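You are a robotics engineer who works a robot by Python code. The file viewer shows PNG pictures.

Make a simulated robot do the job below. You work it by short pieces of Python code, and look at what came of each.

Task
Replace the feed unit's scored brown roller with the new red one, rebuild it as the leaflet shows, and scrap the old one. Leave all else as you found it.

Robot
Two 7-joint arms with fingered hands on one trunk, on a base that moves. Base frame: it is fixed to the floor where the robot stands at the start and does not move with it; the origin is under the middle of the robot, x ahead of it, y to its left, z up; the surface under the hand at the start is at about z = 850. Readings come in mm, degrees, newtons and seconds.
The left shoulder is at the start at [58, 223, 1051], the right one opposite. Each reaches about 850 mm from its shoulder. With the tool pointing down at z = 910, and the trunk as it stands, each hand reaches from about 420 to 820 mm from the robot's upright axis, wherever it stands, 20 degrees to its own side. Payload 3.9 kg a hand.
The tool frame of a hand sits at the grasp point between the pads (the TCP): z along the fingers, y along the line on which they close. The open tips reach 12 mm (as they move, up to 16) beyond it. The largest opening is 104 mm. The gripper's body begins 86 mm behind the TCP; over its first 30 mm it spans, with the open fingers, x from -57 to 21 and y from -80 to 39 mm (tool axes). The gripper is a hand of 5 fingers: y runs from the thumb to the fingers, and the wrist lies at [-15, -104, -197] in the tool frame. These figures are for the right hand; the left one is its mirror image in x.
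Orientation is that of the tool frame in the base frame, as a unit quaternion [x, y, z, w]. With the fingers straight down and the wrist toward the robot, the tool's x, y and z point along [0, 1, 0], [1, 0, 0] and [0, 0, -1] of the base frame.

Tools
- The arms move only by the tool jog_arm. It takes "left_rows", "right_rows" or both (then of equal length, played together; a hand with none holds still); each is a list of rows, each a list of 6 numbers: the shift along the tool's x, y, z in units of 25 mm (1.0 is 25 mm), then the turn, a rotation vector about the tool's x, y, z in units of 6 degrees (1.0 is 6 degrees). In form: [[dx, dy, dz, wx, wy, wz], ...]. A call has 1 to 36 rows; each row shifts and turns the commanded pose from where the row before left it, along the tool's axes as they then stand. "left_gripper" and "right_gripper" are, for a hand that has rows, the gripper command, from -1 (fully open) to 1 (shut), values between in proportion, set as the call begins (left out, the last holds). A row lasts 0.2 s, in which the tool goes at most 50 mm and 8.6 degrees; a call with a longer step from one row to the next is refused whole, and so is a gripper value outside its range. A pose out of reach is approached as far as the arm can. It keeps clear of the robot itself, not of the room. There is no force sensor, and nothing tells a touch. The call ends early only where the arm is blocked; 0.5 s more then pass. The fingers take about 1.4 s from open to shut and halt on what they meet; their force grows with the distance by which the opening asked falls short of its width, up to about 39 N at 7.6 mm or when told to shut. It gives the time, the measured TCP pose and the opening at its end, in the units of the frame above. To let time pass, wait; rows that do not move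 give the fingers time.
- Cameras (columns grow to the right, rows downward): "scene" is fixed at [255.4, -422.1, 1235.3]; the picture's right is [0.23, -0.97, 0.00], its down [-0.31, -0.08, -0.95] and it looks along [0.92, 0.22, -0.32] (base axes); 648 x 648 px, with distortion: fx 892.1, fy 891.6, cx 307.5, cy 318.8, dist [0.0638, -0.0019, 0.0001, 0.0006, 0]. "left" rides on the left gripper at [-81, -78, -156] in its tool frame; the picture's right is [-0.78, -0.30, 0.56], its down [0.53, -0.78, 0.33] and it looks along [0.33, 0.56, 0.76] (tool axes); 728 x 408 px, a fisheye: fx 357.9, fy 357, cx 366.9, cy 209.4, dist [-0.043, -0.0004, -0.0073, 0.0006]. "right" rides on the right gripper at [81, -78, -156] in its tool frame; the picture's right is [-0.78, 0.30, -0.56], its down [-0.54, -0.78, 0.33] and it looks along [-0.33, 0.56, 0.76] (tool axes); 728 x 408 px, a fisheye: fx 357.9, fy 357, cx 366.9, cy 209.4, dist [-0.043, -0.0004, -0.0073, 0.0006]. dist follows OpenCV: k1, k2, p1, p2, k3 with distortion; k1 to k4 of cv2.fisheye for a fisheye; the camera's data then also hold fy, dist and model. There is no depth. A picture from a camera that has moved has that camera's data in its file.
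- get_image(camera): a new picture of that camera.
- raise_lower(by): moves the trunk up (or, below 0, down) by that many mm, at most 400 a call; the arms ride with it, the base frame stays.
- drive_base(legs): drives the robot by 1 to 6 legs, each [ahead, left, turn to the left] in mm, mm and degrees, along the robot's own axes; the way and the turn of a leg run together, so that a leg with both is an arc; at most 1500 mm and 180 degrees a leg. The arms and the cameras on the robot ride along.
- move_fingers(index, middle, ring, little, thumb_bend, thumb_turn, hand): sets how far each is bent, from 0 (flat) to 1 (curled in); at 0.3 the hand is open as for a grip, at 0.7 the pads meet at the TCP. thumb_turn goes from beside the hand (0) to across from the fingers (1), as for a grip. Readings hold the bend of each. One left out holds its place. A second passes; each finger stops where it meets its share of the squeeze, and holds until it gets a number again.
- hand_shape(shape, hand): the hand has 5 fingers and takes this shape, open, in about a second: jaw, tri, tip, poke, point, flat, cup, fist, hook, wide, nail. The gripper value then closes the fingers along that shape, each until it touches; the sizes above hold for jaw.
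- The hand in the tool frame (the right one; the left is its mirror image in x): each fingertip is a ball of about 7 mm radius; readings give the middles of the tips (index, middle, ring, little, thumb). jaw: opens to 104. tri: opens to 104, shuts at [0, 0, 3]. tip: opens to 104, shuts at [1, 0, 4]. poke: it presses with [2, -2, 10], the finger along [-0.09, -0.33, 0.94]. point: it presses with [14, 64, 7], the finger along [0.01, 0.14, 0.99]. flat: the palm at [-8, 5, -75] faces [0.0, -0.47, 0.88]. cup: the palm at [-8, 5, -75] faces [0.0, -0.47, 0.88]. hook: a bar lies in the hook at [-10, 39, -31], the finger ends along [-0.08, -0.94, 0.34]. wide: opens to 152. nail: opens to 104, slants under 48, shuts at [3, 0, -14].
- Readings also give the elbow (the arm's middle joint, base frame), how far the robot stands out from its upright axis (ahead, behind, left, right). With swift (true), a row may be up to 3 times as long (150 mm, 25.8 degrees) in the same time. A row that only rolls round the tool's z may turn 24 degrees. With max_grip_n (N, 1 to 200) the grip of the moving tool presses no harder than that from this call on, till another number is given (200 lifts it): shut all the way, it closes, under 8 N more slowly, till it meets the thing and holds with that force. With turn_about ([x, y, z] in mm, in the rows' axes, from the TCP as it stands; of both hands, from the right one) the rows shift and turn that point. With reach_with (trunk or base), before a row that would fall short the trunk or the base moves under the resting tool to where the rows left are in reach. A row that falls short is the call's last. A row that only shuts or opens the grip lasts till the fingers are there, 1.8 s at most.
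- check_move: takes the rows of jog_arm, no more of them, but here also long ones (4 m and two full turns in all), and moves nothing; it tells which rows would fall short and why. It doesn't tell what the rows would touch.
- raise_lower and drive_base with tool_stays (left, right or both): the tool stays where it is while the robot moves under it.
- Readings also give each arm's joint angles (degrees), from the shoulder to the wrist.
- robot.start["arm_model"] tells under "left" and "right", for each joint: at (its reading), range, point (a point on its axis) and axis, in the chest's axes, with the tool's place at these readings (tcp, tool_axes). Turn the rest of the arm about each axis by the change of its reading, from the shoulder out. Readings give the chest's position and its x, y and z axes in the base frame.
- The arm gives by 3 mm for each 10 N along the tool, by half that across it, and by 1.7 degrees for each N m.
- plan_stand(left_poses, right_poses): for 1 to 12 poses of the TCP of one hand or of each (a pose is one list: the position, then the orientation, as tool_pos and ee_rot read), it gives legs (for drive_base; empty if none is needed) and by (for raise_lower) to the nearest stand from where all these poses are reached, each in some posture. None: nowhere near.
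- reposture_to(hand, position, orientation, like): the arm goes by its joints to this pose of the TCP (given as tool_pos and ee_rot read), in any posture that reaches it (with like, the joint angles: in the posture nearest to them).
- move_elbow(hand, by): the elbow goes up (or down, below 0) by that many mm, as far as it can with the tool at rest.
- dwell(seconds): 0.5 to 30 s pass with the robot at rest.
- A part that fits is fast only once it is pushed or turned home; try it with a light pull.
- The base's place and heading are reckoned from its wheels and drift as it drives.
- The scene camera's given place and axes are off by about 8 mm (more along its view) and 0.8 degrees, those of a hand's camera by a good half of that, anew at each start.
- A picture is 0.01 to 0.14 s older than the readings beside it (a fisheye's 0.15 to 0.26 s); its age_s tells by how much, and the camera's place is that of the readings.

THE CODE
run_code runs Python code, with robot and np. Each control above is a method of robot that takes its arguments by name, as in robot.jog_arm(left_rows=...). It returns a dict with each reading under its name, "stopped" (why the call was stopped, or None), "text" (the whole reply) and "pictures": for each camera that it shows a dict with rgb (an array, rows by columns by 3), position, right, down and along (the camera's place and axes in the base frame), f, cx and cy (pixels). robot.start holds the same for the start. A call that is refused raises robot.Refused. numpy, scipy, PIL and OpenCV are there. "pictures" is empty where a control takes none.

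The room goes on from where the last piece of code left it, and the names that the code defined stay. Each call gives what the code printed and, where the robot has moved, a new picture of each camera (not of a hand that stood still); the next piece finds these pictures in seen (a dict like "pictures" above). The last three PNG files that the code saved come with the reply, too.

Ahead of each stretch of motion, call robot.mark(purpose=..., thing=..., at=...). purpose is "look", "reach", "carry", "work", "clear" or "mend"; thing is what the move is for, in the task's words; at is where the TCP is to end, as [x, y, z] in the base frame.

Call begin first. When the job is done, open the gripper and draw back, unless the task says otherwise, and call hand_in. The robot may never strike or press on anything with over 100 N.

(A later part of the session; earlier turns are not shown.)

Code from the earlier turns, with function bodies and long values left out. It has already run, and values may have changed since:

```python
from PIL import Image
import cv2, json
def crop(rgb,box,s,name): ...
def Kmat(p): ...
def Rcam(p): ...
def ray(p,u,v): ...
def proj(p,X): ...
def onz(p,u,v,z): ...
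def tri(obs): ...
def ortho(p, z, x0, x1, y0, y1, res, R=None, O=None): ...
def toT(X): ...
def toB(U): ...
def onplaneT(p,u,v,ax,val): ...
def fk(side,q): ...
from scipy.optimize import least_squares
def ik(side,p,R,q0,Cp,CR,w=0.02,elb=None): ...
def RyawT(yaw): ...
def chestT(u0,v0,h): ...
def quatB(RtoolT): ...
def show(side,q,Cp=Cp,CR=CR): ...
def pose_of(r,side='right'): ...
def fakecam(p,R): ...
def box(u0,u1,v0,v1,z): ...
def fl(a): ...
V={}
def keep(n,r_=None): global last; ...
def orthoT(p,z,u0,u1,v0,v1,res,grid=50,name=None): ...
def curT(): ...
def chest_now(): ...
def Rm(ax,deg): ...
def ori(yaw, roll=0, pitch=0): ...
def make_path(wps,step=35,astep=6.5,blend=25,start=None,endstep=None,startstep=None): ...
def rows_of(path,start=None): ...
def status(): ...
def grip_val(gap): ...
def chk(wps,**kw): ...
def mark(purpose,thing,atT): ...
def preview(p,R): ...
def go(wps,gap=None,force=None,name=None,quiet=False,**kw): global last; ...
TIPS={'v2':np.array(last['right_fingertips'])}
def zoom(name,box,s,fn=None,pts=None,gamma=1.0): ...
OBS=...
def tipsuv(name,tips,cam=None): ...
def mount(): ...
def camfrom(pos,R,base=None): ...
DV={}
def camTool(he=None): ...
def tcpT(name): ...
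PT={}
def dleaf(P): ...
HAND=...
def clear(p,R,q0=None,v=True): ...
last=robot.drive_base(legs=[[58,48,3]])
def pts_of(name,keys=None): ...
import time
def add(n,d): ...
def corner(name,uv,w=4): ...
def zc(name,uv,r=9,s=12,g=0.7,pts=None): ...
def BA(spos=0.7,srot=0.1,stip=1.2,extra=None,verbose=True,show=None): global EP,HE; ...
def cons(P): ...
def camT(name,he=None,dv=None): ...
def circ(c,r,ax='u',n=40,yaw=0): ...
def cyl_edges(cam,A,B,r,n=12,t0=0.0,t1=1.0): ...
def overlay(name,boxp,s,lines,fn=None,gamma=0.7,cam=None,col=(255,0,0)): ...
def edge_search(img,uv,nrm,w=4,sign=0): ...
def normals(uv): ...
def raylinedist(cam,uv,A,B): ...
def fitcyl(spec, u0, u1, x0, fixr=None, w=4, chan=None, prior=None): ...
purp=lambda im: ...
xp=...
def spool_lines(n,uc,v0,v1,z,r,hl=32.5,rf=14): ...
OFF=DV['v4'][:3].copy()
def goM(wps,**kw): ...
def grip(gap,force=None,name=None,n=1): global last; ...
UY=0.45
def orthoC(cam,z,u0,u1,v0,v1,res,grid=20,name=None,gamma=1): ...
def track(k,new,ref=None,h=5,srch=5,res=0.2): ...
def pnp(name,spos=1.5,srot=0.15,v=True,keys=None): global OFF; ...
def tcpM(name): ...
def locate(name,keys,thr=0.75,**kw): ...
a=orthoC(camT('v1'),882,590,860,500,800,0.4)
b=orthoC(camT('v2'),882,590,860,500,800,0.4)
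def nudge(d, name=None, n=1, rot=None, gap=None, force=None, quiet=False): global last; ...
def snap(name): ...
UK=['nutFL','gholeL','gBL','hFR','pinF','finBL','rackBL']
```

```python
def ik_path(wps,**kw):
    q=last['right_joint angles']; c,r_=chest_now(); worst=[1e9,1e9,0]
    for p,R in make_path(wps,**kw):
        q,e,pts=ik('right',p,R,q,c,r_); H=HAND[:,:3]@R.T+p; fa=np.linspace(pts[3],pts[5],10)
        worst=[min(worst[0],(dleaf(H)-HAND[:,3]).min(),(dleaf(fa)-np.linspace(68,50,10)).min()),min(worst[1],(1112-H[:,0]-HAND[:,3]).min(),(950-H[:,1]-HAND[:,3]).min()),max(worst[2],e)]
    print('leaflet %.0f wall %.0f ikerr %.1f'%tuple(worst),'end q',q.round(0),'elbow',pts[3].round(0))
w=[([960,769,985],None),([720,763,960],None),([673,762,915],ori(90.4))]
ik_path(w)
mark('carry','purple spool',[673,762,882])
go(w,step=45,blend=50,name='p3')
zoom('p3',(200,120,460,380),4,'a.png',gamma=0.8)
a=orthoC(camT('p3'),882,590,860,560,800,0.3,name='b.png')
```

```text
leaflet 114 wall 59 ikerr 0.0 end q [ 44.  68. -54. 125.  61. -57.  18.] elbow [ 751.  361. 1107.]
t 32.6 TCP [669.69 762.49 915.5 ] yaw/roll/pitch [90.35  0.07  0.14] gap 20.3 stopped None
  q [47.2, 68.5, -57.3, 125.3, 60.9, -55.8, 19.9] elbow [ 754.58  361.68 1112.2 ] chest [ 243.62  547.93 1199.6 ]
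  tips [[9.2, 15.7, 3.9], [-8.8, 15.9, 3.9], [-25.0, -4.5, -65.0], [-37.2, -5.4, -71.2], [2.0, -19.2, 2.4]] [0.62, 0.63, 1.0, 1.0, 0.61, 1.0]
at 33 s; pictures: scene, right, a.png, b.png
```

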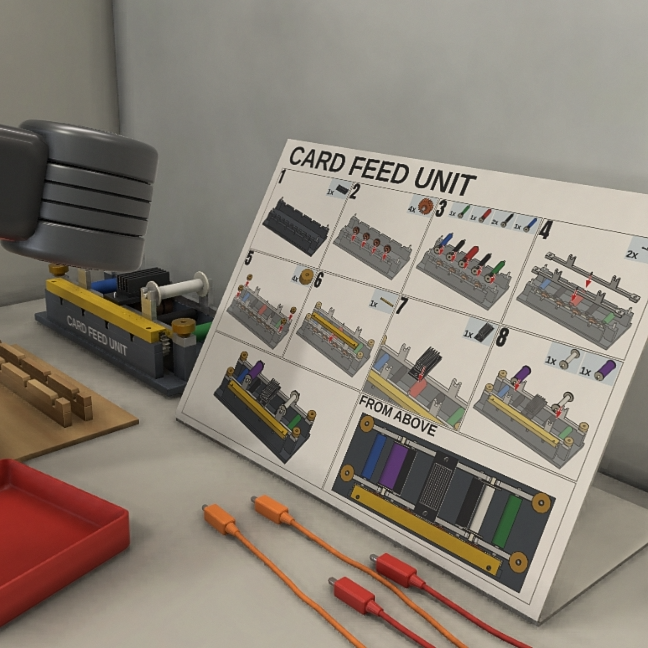

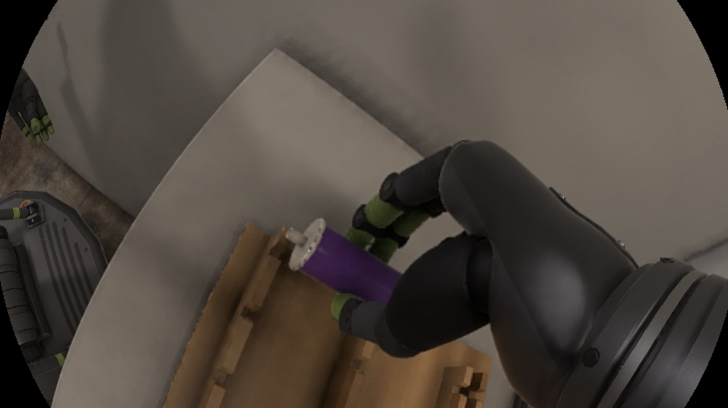

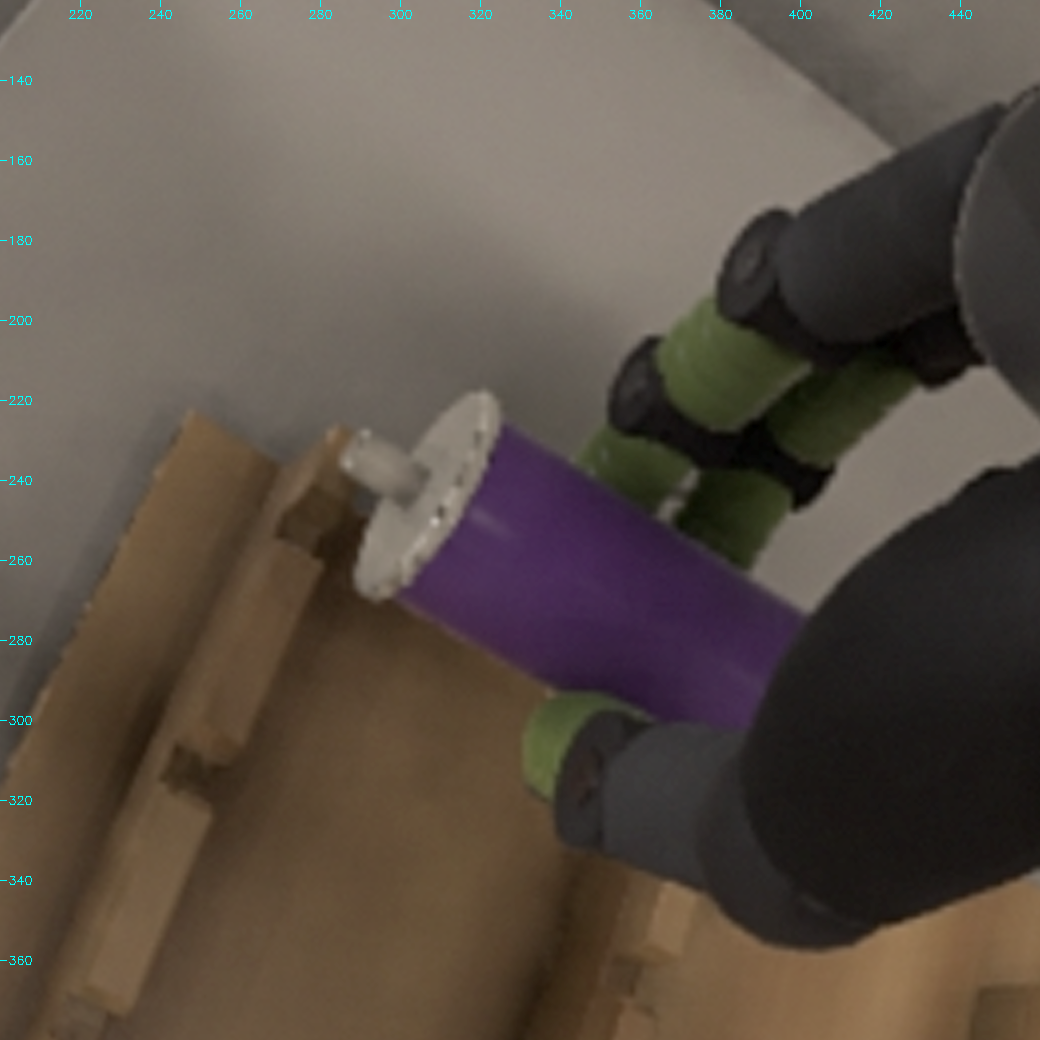

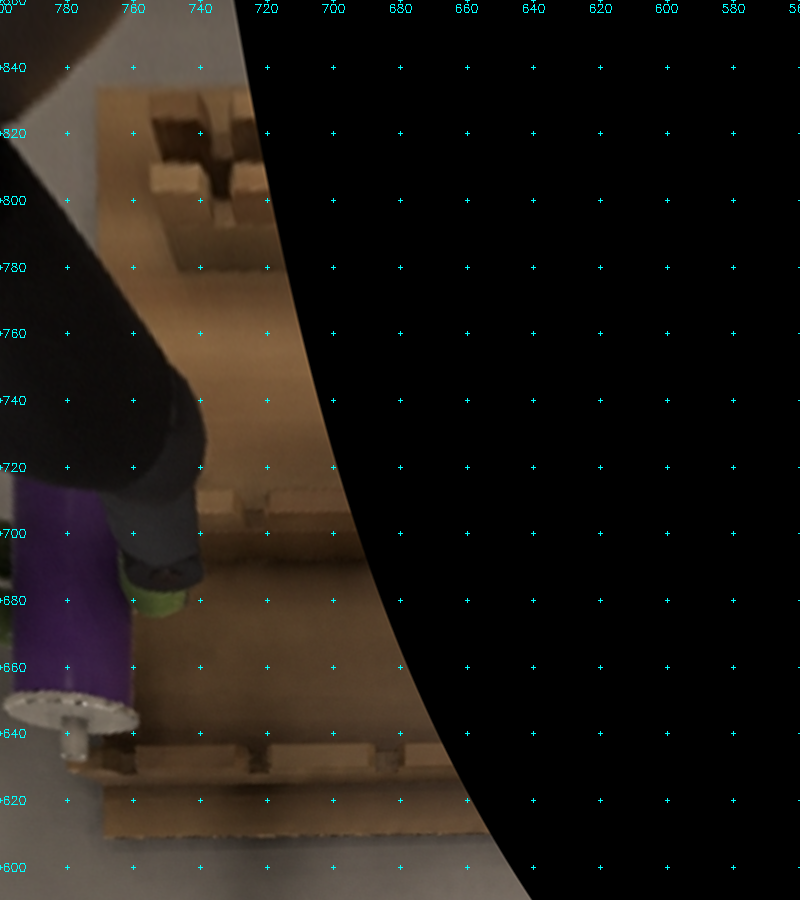

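```python
a=orthoC(camT('p3'),881,615,730,640,790,0.15,grid=10,gamma=0.7)
b=orthoC(camT('v1'),881,615,730,640,790,0.15,grid=10,gamma=0.8)
Image.fromarray(a).save('a.png');Image.fromarray(b).save('b.png')
print(camT('p3')['position'],camT('v1')['position'],tcpT('p3')[0])
```

```text
[ 592.77  683.06 1069.24] [ 729.59  616.8  1229.36] [667.71 762.89 913.58]
at 33 s; pictures: a.png, b.png
```

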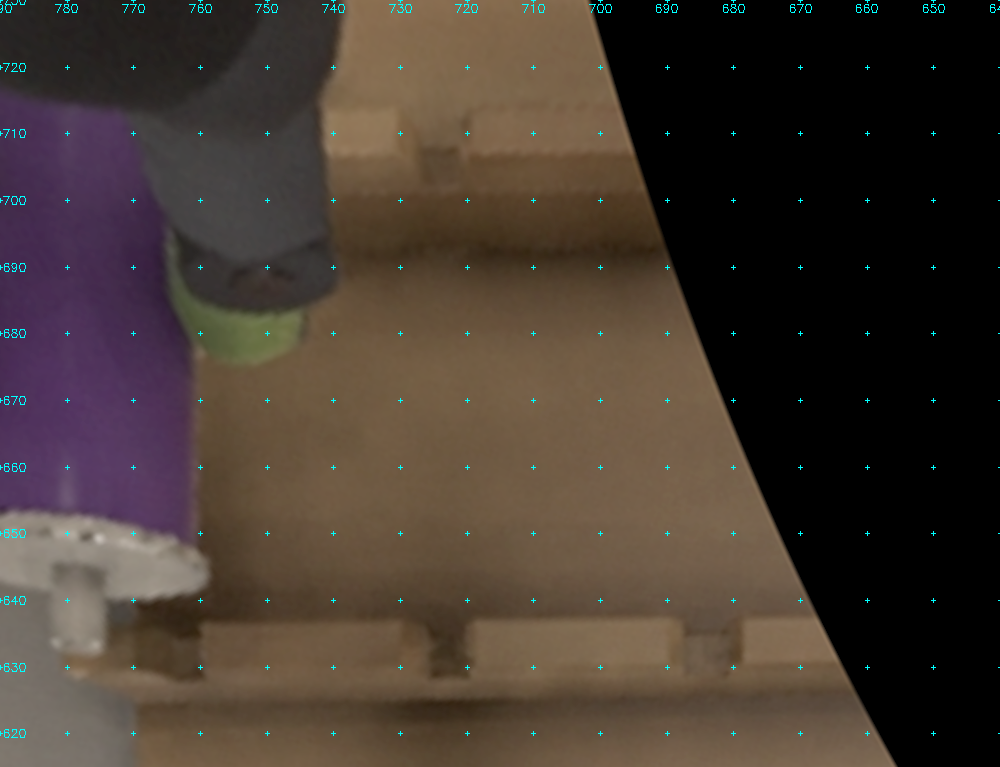

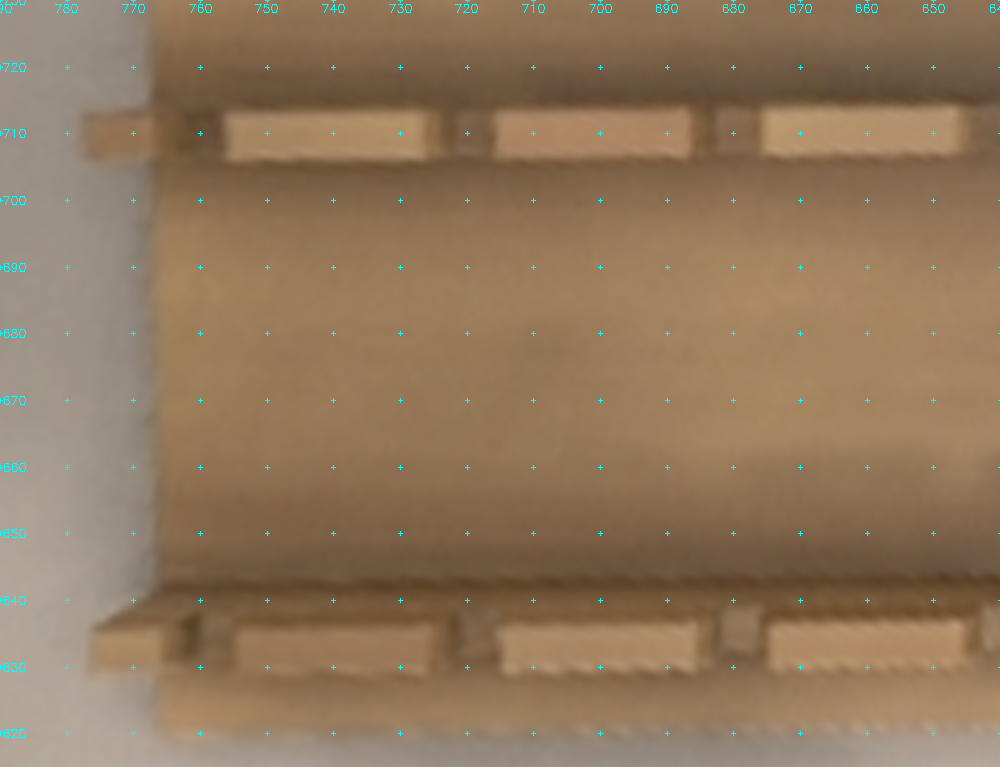

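```python
x=fitcyl([('p3',0,.1,.7),('p3',1,.1,.35)],638,700,[761,761,913.4,13],fixr=13,chan=purp,prior=lambda x:[(x[2]-913.4)*3])
def rel(ds,R=None,**kw):
    p,R0=curT(); return go([(p+np.array(d,float),R) for d in ds],**kw)
rel([[3.2,3.7,-15],[3.2,3.7,-38]],step=12,blend=6,name='p4')
zoom('p4',(230,150,430,350),5,'a.png',gamma=0.7)
orthoC(camT('p4'),881,615,730,640,790,0.15,grid=10,gamma=0.7,name='b.png');
```

```text
cyl [761.29 764.18 913.42  13.  ] res [0.19, 0.14]
t 34.0 TCP [673.09 764.25 875.4 ] yaw/roll/pitch [90.35  0.18  0.18] gap 20.2 stopped None
  q [43.1, 66.9, -59.2, 121.7, 56.5, -51.2, 18.9] elbow [ 748.95  366.77 1098.8 ] chest [ 243.59  547.79 1199.7 ]
  tips [[7.5, 15.9, 3.7], [-8.9, 15.7, 3.9], [-25.0, -4.5, -65.0], [-37.2, -5.4, -71.2], [2.0, -19.2, 2.4]] [0.63, 0.63, 1.0, 1.0, 0.61, 1.0]
at 34 s; pictures: scene, right, a.png, b.png
```

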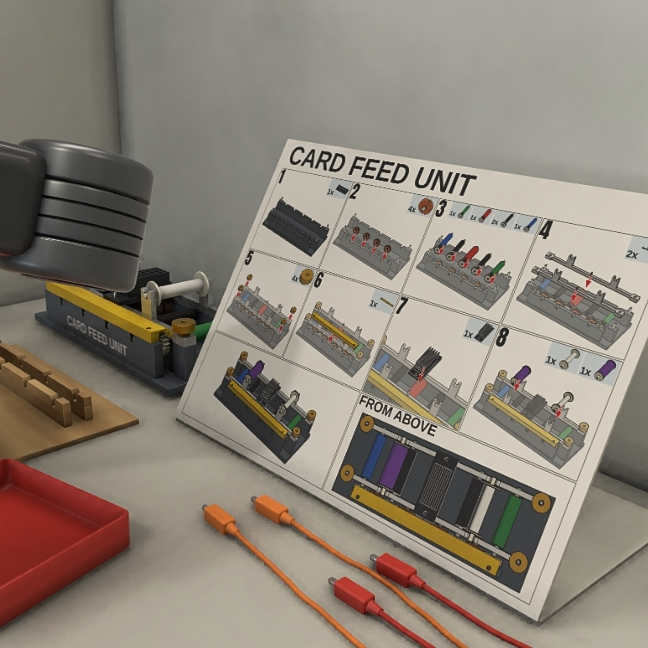

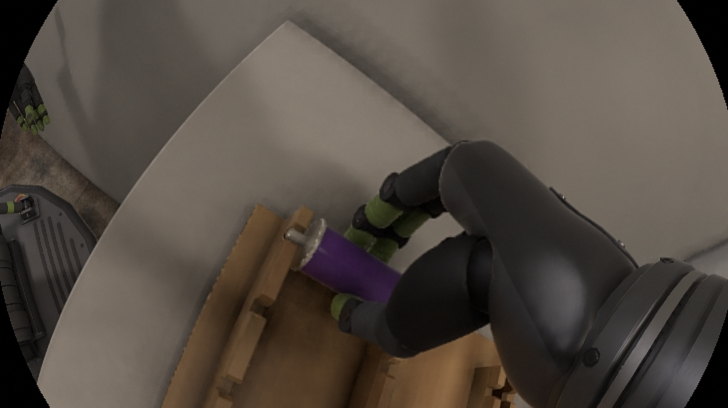

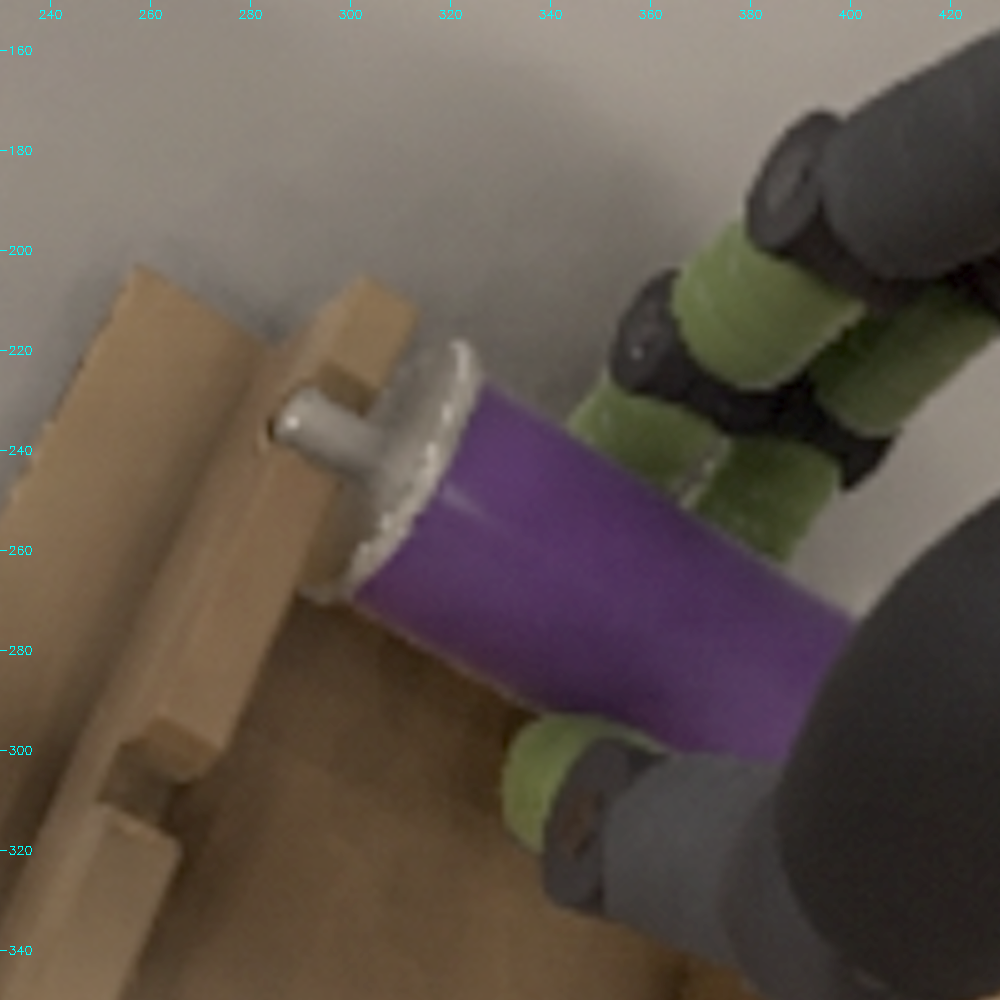

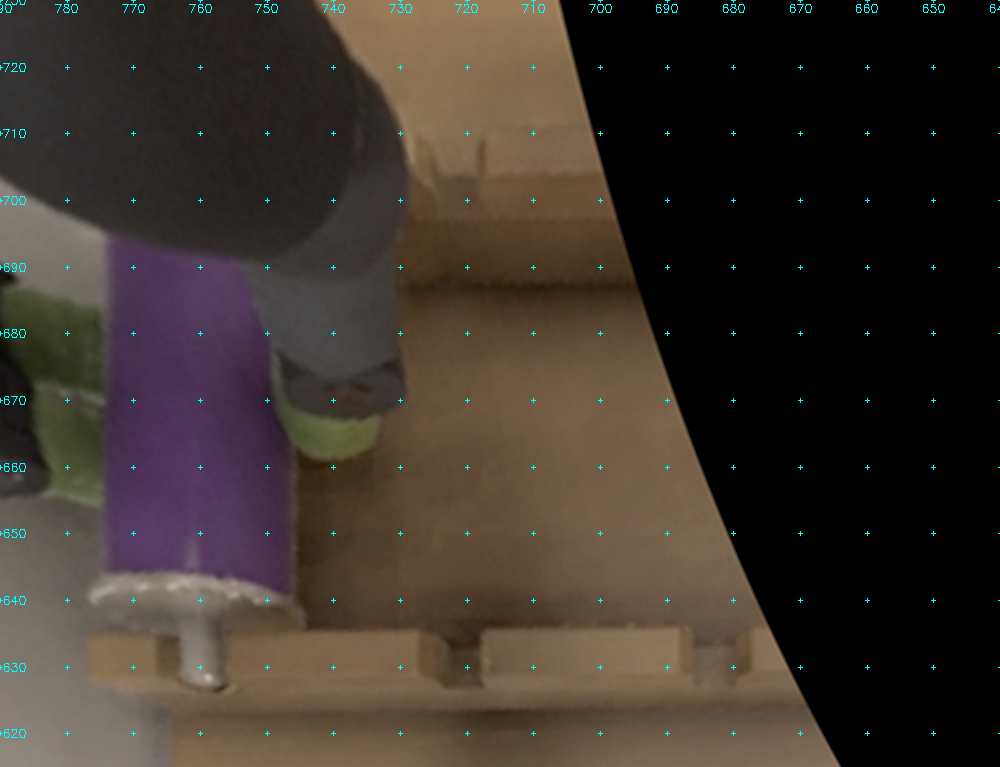

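```python
mark('clear','purple spool',[673,764,930])
grip(46,name='p5')
p,R=curT()
RW=ori(90+UY,-15)
w=[(p+[0,0,50],None),([850,700,990],ori(90,-8)),([998,628,975],RW)]
ik_path(w)
mark('reach','white spool',[998,621,938])
go(w,step=45,blend=40,name='w0')
OBS['nutFR']={'v2':(297.3,333.4)}; PT['nutFR']=onz(camT('v2'),297.3,333.4,PT['nutFL'][2]); print(PT['nutFR'])
locate('w0',['gholeL','gholeR','gBR','gFR','hFR','pinF','nutFR','rackBR','rackBL'],spos=2)
zoom('w0',(170,130,450,408),4,'a.png',gamma=0.7,pts=pts_of('w0')); zoom('p5',(230,150,430,350),4,'b.png',gamma=0.7);
```

```text
t 35.7 TCP [672.85 764.94 874.3 ] yaw/roll/pitch [90.24  0.22  0.07] gap 45.8 stopped None
  q [43.1, 66.8, -59.2, 121.7, 56.4, -51.2, 19.0] elbow [ 748.95  366.77 1098.8 ] chest [ 243.62  547.93 1199.7 ]
  tips [[8.9, 29.6, 4.9], [-8.3, 29.5, 4.5], [-25.1, -8.4, -55.8], [-35.9, -9.2, -62.1], [0.7, -31.8, 2.9]] [0.52, 0.52, 0.96, 0.97, 0.52, 1.0]
leaflet 64 wall 48 ikerr 0.0 end q [ 69.  64. -51.  53.  88. -85. -51.] elbow [ 769.  405. 1151.]
t 39.0 TCP [997.25 632.53 977.9 ] yaw/roll/pitch [ 90.3  -14.93  -0.04] gap 45.8 stopped None
  q [69.2, 64.7, -50.8, 55.4, 88.0, -85.5, -49.2] elbow [ 771.18  404.47 1151.2 ] chest [ 245.94  548.45 1196.4 ]
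  tips [[8.9, 29.6, 4.9], [-8.3, 29.5, 4.5], [-25.7, -6.8, -54.7], [-35.3, -8.1, -62.1], [0.7, -31.8, 2.9]] [0.52, 0.52, 0.95, 0.96, 0.52, 1.0]
[958.57 549.28 923.71]
{'gholeL': 0.96, 'gholeR': 0.92, 'gBR': 0.84, 'gFR': 0.94, 'hFR': 0.9, 'pinF': 0.82, 'nutFR': 0.78, 'rackBR': 0.92, 'rackBL': 0.95}
w0 dv [ 0.21 -2.48 -0.23  0.03 -0.21 -0.28] TCP(model) [998.25 629.75 977.97] off [ 1.   -2.78  0.07] {'gholeL': (-0.7, -0.5), 'gholeR': (0.3, 0.6), 'pinF': (0.5, 0.0), 'gBR': (-0.6, -1.1), 'gFR': (-4.4, -1.8), 'rackBL': (0.2, 0.2), 'rackBR': (0.7, -0.0), 'hFR': (1.6, 1.2), 'nutFR': (-0.2, 0.7)}
at 39 s; pictures: scene, right, a.png, b.png
```

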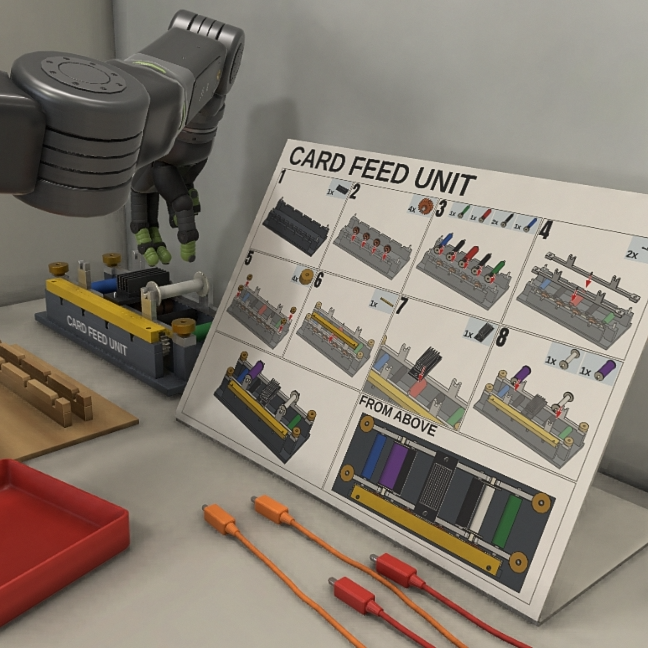

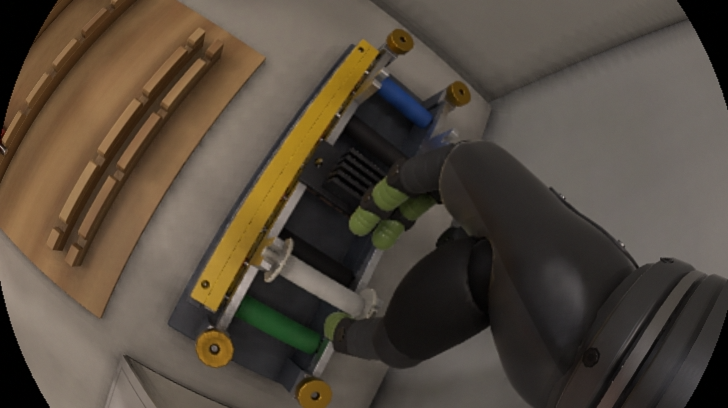

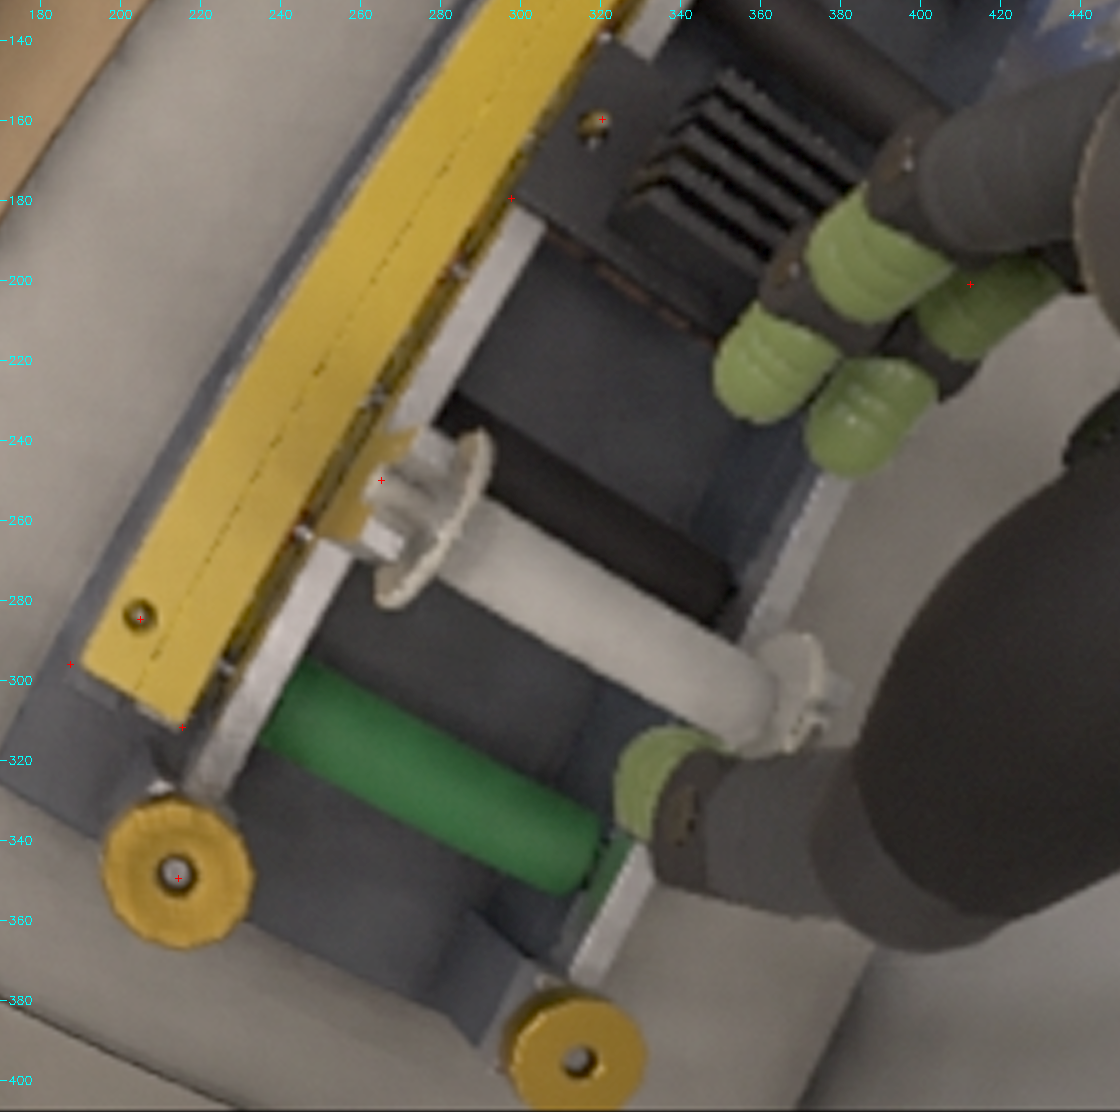

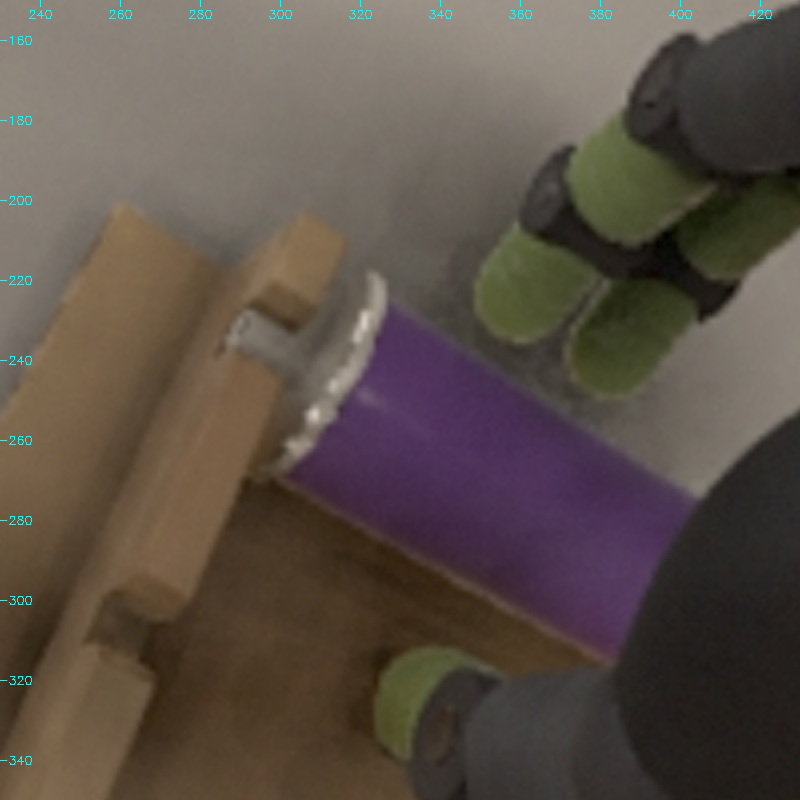

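```python
def sheet(items,fn,r=14,s=10,g=0.7,cols=4):
    ims=[]
    for n,uv,lab in items:
        x,y=int(round(uv[0])),int(round(uv[1])); im=zoom(n,(x-r,y-r,x+r,y+r),s,gamma=g,pts=[uv])
        cv2.putText(im,'%s %.1f,%.1f'%(lab,uv[0],uv[1]),(4,im.shape[0]-6),0,0.45,(255,255,255)); ims.append(im)
    while len(ims)%cols: ims.append(ims[0]*0)
    Image.fromarray(np.vstack([np.hstack(ims[i:i+cols]) for i in range(0,len(ims),cols)])).save(fn)
add('w0',{'nutFR':(214.3,348.3),'nutBR':(314.4,395.1),'gFR':(189.8,296),'gBR':(215.6,310.2),'gholeR':(205,283.7),'hFR':(297.5,179.5),'baseFR':(167.5,323.5)})
add('v2',{'baseFR':(239.8,344.3)})
for k in ('nutFL','nutBL'):
    uv,s=track(k,'w0'); print(k,uv,s); OBS[k]['w0']=uv
sheet([('w0',OBS[k]['w0'],k) for k in OBS if 'w0' in OBS[k]],'a.png')
```

```text
nutFL (402.2040972041316, 39.32729298731968) 0.9470015168190002
nutBL (460.6507846222109, 91.39693302390522) 0.8479165434837341
at 39 s; pictures: a.png
```

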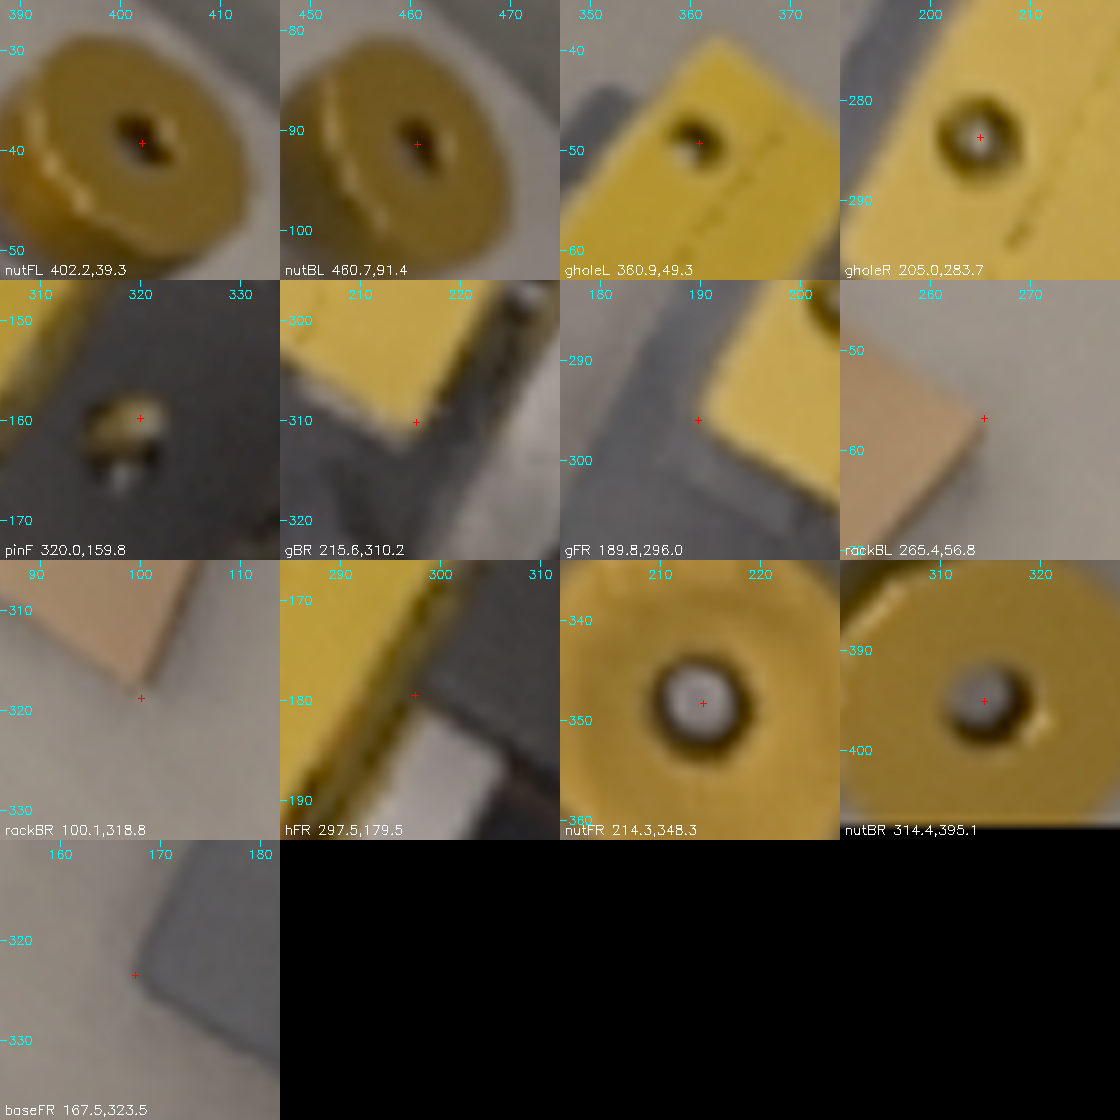

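```python
OBS['gFR']['w0']=(189.8,295.3); OBS['gBR']['w0']=(214.5,311.6); OBS['nutBR']['w0']=(315.2,395.4); OBS['gholeL']['w0']=(360.5,49.6)
OBS['rackBR']={n:corner(n,uv) for n,uv in OBS['rackBR'].items()}
del OBS['paxle'],OBS['waxle']; PT.pop('paxle');PT.pop('waxle')
for k in OBS: OBS[k].pop('p1b',None); OBS[k].pop('p1',None)
def cons(P):
    z=[P[k][2] for k in ('gholeL','gholeR','gBR','gFR','gFL','gBL')]; zn=[P[k][2] for k in ('nutFL','nutBL','nutFR')]
    d=P['nutFL']-P['nutFR']; d/=np.linalg.norm(d); c=(P['nutFL']+P['nutFR'])/2
    e=[(P['nutBL']-P['nutFL'])@d,((P['gholeL']+P['gholeR'])/2-c)@d,(P['pinF']-c)@d,np.cross(P['gholeL']-P['gholeR'],d)[2],np.cross(P['pinF']-c,d)[2]]
    return list((np.array(z)-np.mean(z))/0.3)+list((np.array(zn)-np.mean(zn))/0.2)+[(P['rackBL'][2]-P['rackBR'][2])/0.3,(P['baseFL'][2]-P['baseFR'][2])/0.5]+list(np.array(e)/0.3)
BA(spos=1.2,srot=0.12,extra=cons)
PT['nutBR']=onz(camT('w0'),*OBS['nutBR']['w0'],PT['nutFR'][2]); print(PT['nutBR'])
xw=fitcyl([('v1',0,.2,.8),('v1',1,.2,.8),('v2',0,.15,.85),('v2',1,.15,.85),('v3',1,.15,.85),('v3',0,.15,.85),('w0',0,.1,.75),('w0',1,.1,.75)],969,1030,[621,621,936,7])
xp=fitcyl([('v1',0,.1,.9),('v1',1,.1,.9),('v2',0,.1,.9),('v2',1,.1,.9),('v3',1,.1,.9),('v3',0,.1,.9),('v4',0,.1,.7),('v4',1,.1,.7),('p0',0,.1,.6),('p0',1,.1,.6)],969,1030,[771,771,935.5,13],chan=purp)
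pnp('w0')
```

```text
HE [0.73 2.4  2.27 0.42 0.68 0.26] sd [0.75 0.8  1.01 0.2  0.2  0.22] EP [ 0.72 -0.38  0.07] cost 51.2
p0 dv [ 0.65 -0.57 -0.    0.01  0.02 -0.03] rms 0.16 worst gFL 0.4
p2 dv [-0.18 -0.2  -0.6   0.02  0.02 -0.03] rms 0.13 worst finBL 0.3
v1 dv [ 0.39 -0.7   0.91 -0.04 -0.04  0.02] rms 0.4 worst baseFL 1.2
v2 dv [0.06 0.44 0.13 0.03 0.03 0.05] rms 0.34 worst rackBL 0.7
v3 dv [-0.64  2.57 -0.13  0.02 -0.06  0.02] rms 0.43 worst finBL 1.0
v4 dv [-0.93 -0.11 -0.12 -0.02  0.07 -0.04] rms 0.23 worst baseFL 0.6
w0 dv [ 0.6  -0.67 -0.14  0.02 -0.05  0.01] rms 0.31 worst gFR 1.0
tips rms 0.7 [-0.01  0.04]
nutFL [960.28 842.33 924.42] [1.  1.5 1.8] 7
nutBL [1036.1   841.8   924.46] [1.3 1.5 1.8] 3
gholeL [936.95 809.54 913.43] [0.9 1.3 1.9] 7
gholeR [935.28 584.92 913.56] [1.1 0.9 1.9] 3
pinF [958.9  697.22 921.82] [0.9 0.8 1.8] 7
baseFL [929.68 857.49 859.13] [1.1 1.8 2.5] 4
gBR [949.29 572.38 913.63] [1.2 1.  1.9] 3
gFR [929.45 572.66 913.25] [1.2 1.  1.9] 3
rackBL [870.51 782.98 854.36] [0.9 1.2 2.3] 7
rackBR [873.12 506.77 854.39] [1.4 1.4 2.3] 3
gFL [932.71 821.29 913.4 ] [0.9 1.4 1.9] 5
gBL [951.44 821.36 913.55] [0.9 1.4 1.9] 6
hFR [954.05 679.44 911.42] [1.  0.8 1.9] 6
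finBL [1037.69  713.72  922.35] [2.3 1.  3.6] 4
nutFR [958.08 551.85 924.47] [1.2 1.  1.8] 2
baseFR [926.22 537.6  858.92] [1.3 1.2 2.5] 2
[1034.28  551.03  924.47]
cyl [620.89 620.49 938.03   7.04] res [-0.03, 0.06, -0.11, -0.04, -0.0, 0.0, 0.1, -0.01]
cyl [770.96 770.46 937.8   12.97] res [-0.1, 0.09, -0.08, -0.15, -0.55, 0.19, 0.12, -0.09, -0.23, 0.45]
w0 dv [ 0.57 -0.72 -0.17  0.03 -0.06  0.01] TCP(model) [997.99 631.92 977.83] off [ 0.74 -0.61 -0.07] {'nutFL': (-0.4, -0.2), 'nutBL': (-0.1, 0.1), 'gholeL': (0.1, -0.4), 'gholeR': (0.1, 0.2), 'pinF': (0.2, 0.1), 'gBR': (0.4, -0.1), 'gFR': (-1.0, 0.1), 'rackBL': (0.3, 0.3), 'rackBR': (0.5, -0.3), 'hFR': (-0.1, 0.0), 'nutFR': (0.1, 0.1), 'nutBR': (0.0, 0.0), 'baseFR': (-0.4, -0.1)}
at 39 s; pictures: none, as the robot has not moved
```

```python
UY=-0.43
RW=ori(90+UY,-15)
cw=np.array([996.6,620.7,938.0]); tw=cw-RW@[0,-0.8,2.2]; print(tw)
goM([(tw+[0,1,14],RW),(tw,RW)],step=14,blend=8,name='w1')
UK=['nutFL','nutBL','gholeL','gholeR','hFR','pinF','nutFR','nutBR','rackBR','rackBL','baseFR']
locate('w1',UK,thr=0.85)
p,R=tcpM('w1'); print('spool in tool',R.T@(cw-p))
overlay('w1',(200,170,440,400),4,spool_lines('w1',996.6,xw[0],xw[1],xw[2],xw[3],rf=15),'a.png');
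```

```text
[996.61 622.04 939.92]
t 40.4 TCP [997.   620.66 940.1 ] yaw/roll/pitch [ 89.84 -15.17  -0.41] gap 45.8 stopped None
  q [63.3, 65.9, -50.4, 56.1, 89.5, -80.6, -50.6] elbow [ 764.55  395.45 1137.5 ] chest [ 245.89  548.17 1196.4 ]
  tips [[8.9, 29.6, 4.9], [-8.3, 29.5, 4.5], [-25.7, -6.8, -54.7], [-35.3, -8.1, -62.1], [0.7, -31.8, 2.9]] [0.52, 0.52, 0.95, 0.96, 0.52, 1.0]
{'nutFL': 0.96, 'nutBL': 0.94, 'gholeL': 0.96, 'gholeR': 0.96, 'hFR': 0.97, 'pinF': 0.74, 'nutFR': 0.89, 'rackBR': 0.98, 'rackBL': 0.97, 'baseFR': 0.99}
w1 dv [ 0.79  0.22  2.5  -0.02  0.04 -0.05] TCP(model) [997.7  620.74 942.52] off [0.7  0.08 2.42] {'nutFL': (-0.6, -0.0), 'nutBL': (-0.2, 0.3), 'gholeL': (0.1, -0.4), 'gholeR': (0.0, 0.1), 'rackBL': (0.8, -0.1), 'rackBR': (0.2, -0.3), 'hFR': (0.1, -0.2), 'nutFR': (0.1, 0.2), 'baseFR': (-0.6, 0.3)}
spool in tool [1.14 1.14 4.37]
at 40 s; pictures: scene, right, a.png
```

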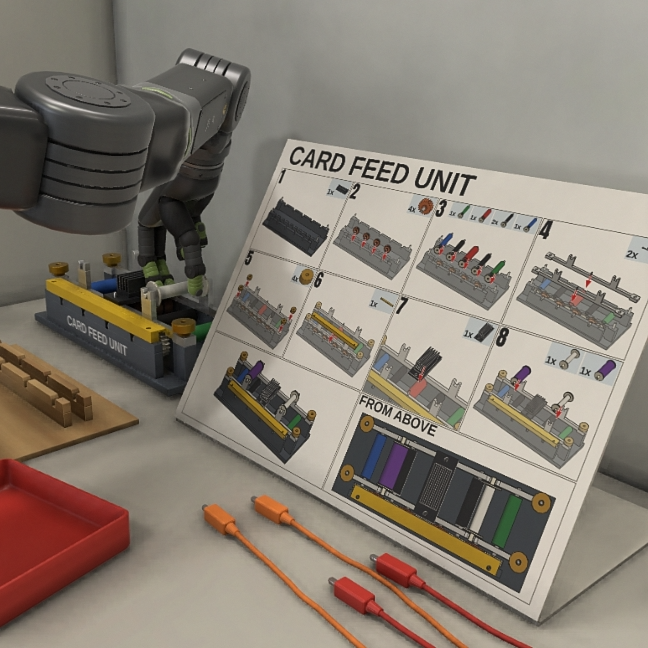

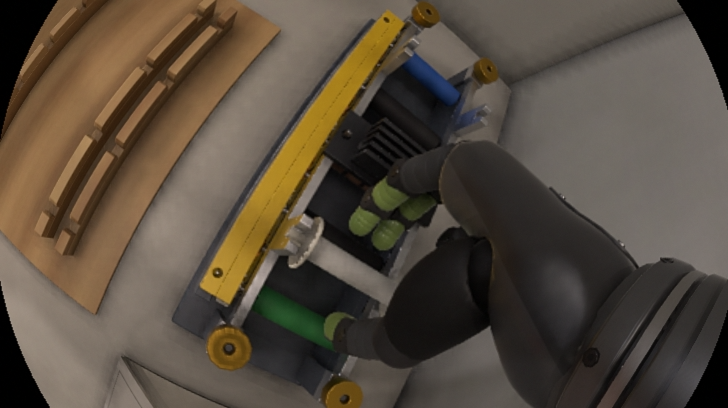

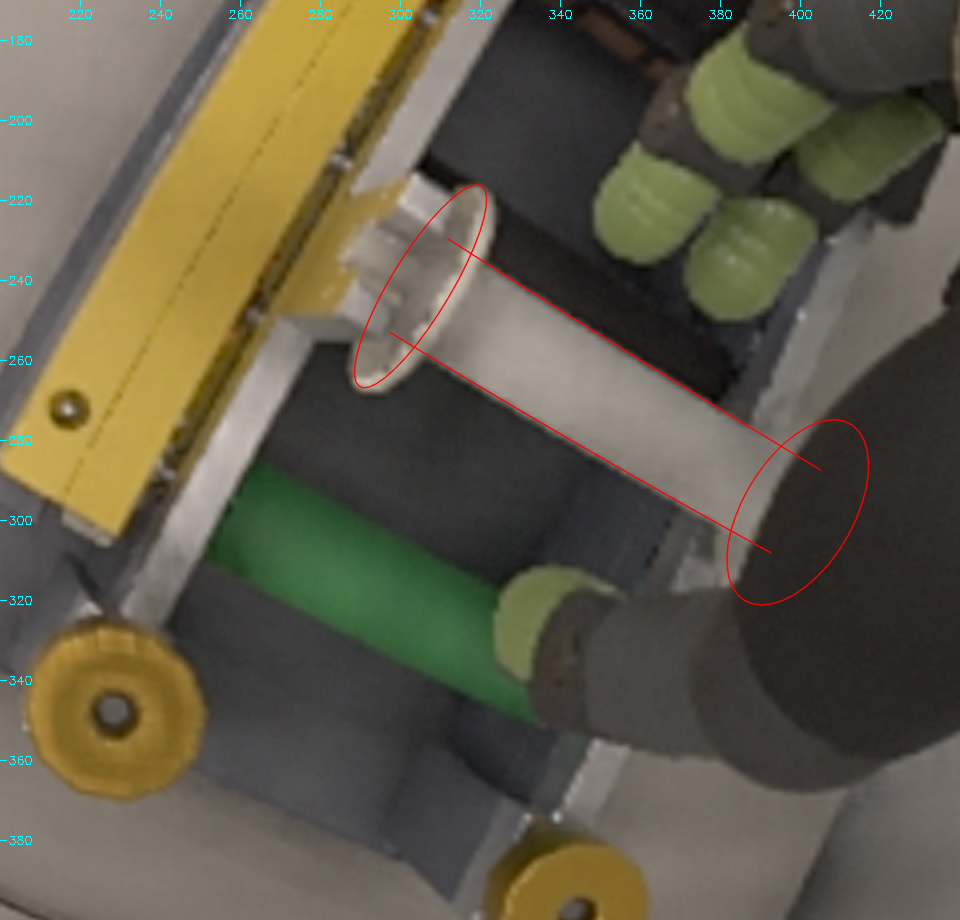

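```python
nudge([-0.8,1.2,-2.4],quiet=True)
grip(0,force=14,name='w2'); locate('w2',UK,thr=0.85)
p,R=tcpM('w2'); print('spool in tool',R.T@(cw-p))
mark('carry','white spool',[996.6,622,970])
nudge([0,0,30],n=3,name='w3'); locate('w3',UK,thr=0.85)
Image.fromarray(np.hstack([zoom(n,(250,170,420,350),4,gamma=0.7) for n in ('w2','w3')])).save('a.png')
def incyl(name,spec,x0,r,chan=None,hl=30,sz=0.5):
    # held cylinder along tool x: fit y at both ends (z kept near x0[2]); tool frame
    cam=dict(camTool()); cam['rgb']=V[name][0]['rgb']; x=np.array(x0,float)
    for it in range(2):
        E=[]
        for sd,t0,t1 in spec:
            uv=proj(cam,cyl_edges(cam,[hl,x[0],x[2]],[-hl,x[1],x[2]],r,10,t0,t1)[sd]); img=cam['rgb'].astype(float); img=img if chan is None else chan(img)
            E.append(edge_search(img,uv,normals(uv),4 if it==0 else 2.5)[0])
        f=lambda x: np.r_[np.concatenate([raylinedist(cam,e,np.array([hl,x[0],x[2]]),[-hl,x[1],x[2]])-r for e in E]),(x[2]-x0[2])/sz]
        x=least_squares(f,x,loss='soft_l1',f_scale=0.3).x
    print(name,'y front/back, z',x,'yaw %.2f'%np.degrees((x[1]-x[0])/2/hl),'res',f(x)[:-1].reshape(-1,10).mean(1)); return x
for n in ('w2','w3'): incyl(n,[(0,.1,.7),(1,.1,.4)],[-1,-1,2.2],7)
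for n in ('p1','p2','p3','p4','p5'): incyl(n,[(0,.1,.7),(1,.1,.35)],[-1.5,-1.5,2.2],13,chan=purp)
```

```text
moved [-0.14  1.61 -3.4 ] asked [-0.8, 1.2, -2.4]
t 43.1 TCP [997.24 622.41 936.9 ] yaw/roll/pitch [ 89.82 -15.09  -0.26] gap 8.1 stopped None
  q [63.1, 65.6, -50.4, 55.9, 89.5, -80.3, -50.6] elbow [ 765.92  397.15 1137.3 ] chest [ 245.91  548.31 1196.4 ]
  tips [[9.4, 8.7, 2.2], [-9.2, 8.1, 4.1], [-25.6, -6.6, -58.7], [-35.8, -7.2, -64.4], [0.4, -12.4, 3.0]] [0.7, 0.69, 0.97, 0.98, 0.66, 1.0]
{'nutFL': 0.98, 'nutBL': 0.93, 'gholeL': 0.97, 'gholeR': 0.98, 'hFR': 0.99, 'pinF': 0.88, 'nutFR': 0.93, 'rackBR': 0.97, 'rackBL': 0.98, 'baseFR': 0.99}
w2 dv [ 0.62  0.29  0.69 -0.06 -0.03  0.02] TCP(model) [997.94 622.55 937.59] off [0.7  0.14 0.69] {'nutFL': (-0.5, 0.1), 'nutBL': (-0.4, -0.0), 'gholeL': (-0.1, -0.1), 'gholeR': (-0.1, 0.4), 'pinF': (0.4, -0.4), 'rackBL': (1.0, -0.0), 'rackBR': (0.6, -0.4), 'hFR': (-0.0, -0.1), 'nutFR': (-0.1, 0.2), 'baseFR': (-0.5, 0.2)}
spool in tool [ 1.33 -1.9   0.08]
moved [-1.55 -1.45 30.6 ] asked [0, 0, 30]
t 44.2 TCP [995.69 620.96 967.5 ] yaw/roll/pitch [ 89.94 -15.2   -0.31] gap 5.6 stopped None
  q [66.4, 66.2, -49.6, 56.9, 88.3, -84.2, -49.2] elbow [ 766.85  394.25 1149.2 ] chest [ 245.91  548.31 1196.3 ]
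  tips [[8.5, 5.2, 2.4], [-9.2, 2.2, 1.4], [-24.7, -6.1, -65.4], [-36.9, -5.9, -69.5], [0.8, -4.0, -0.5]] [0.71, 0.72, 1.0, 1.0, 0.68, 1.0]
{'nutFL': 0.94, 'nutBL': 0.96, 'gholeL': 0.94, 'gholeR': 0.98, 'hFR': 0.98, 'pinF': 0.9, 'nutFR': 0.96, 'nutBR': 0.96, 'rackBR': 0.98, 'rackBL': 0.98, 'baseFR': 0.99}
w3 dv [ 1.04 -0.01  0.07  0.01 -0.1  -0.12] TCP(model) [997.1  620.81 967.71] off [ 1.41 -0.15  0.21] {'nutFL': (-0.5, -0.1), 'nutBL': (-0.3, 0.2), 'gholeL': (0.0, -0.2), 'gholeR': (-0.1, 0.3), 'pinF': (0.7, -0.4), 'rackBL': (0.7, 0.2), 'rackBR': (0.7, -0.4), 'hFR': (-0.1, -0.0), 'nutFR': (-0.1, 0.1), 'nutBR': (-0.1, 0.1), 'baseFR': (-0.4, 0.2)}
w2 y front/back, z [-1.41  1.06  2.2 ] yaw 2.35 res [-0.08 -0.01]
w3 y front/back, z [ 0.05 -4.95  2.21] yaw -4.78 res [-0.19 -0.25]
p1 y front/back, z [-0.81  1.34  2.15] yaw 2.05 res [0.16 0.16]
p2 y front/back, z [-0.91  1.3   2.16] yaw 2.11 res [0.14 0.12]
p3 y front/back, z [-0.91  1.49  2.15] yaw 2.29 res [0.16 0.16]
p4 y front/back, z [-0.63  0.72  2.17] yaw 1.28 res [0.13 0.08]
p5 y front/back, z [ 0.17 -0.52  2.19] yaw -0.66 res [0.03 0.02]
at 44 s; pictures: scene, right, a.png
```

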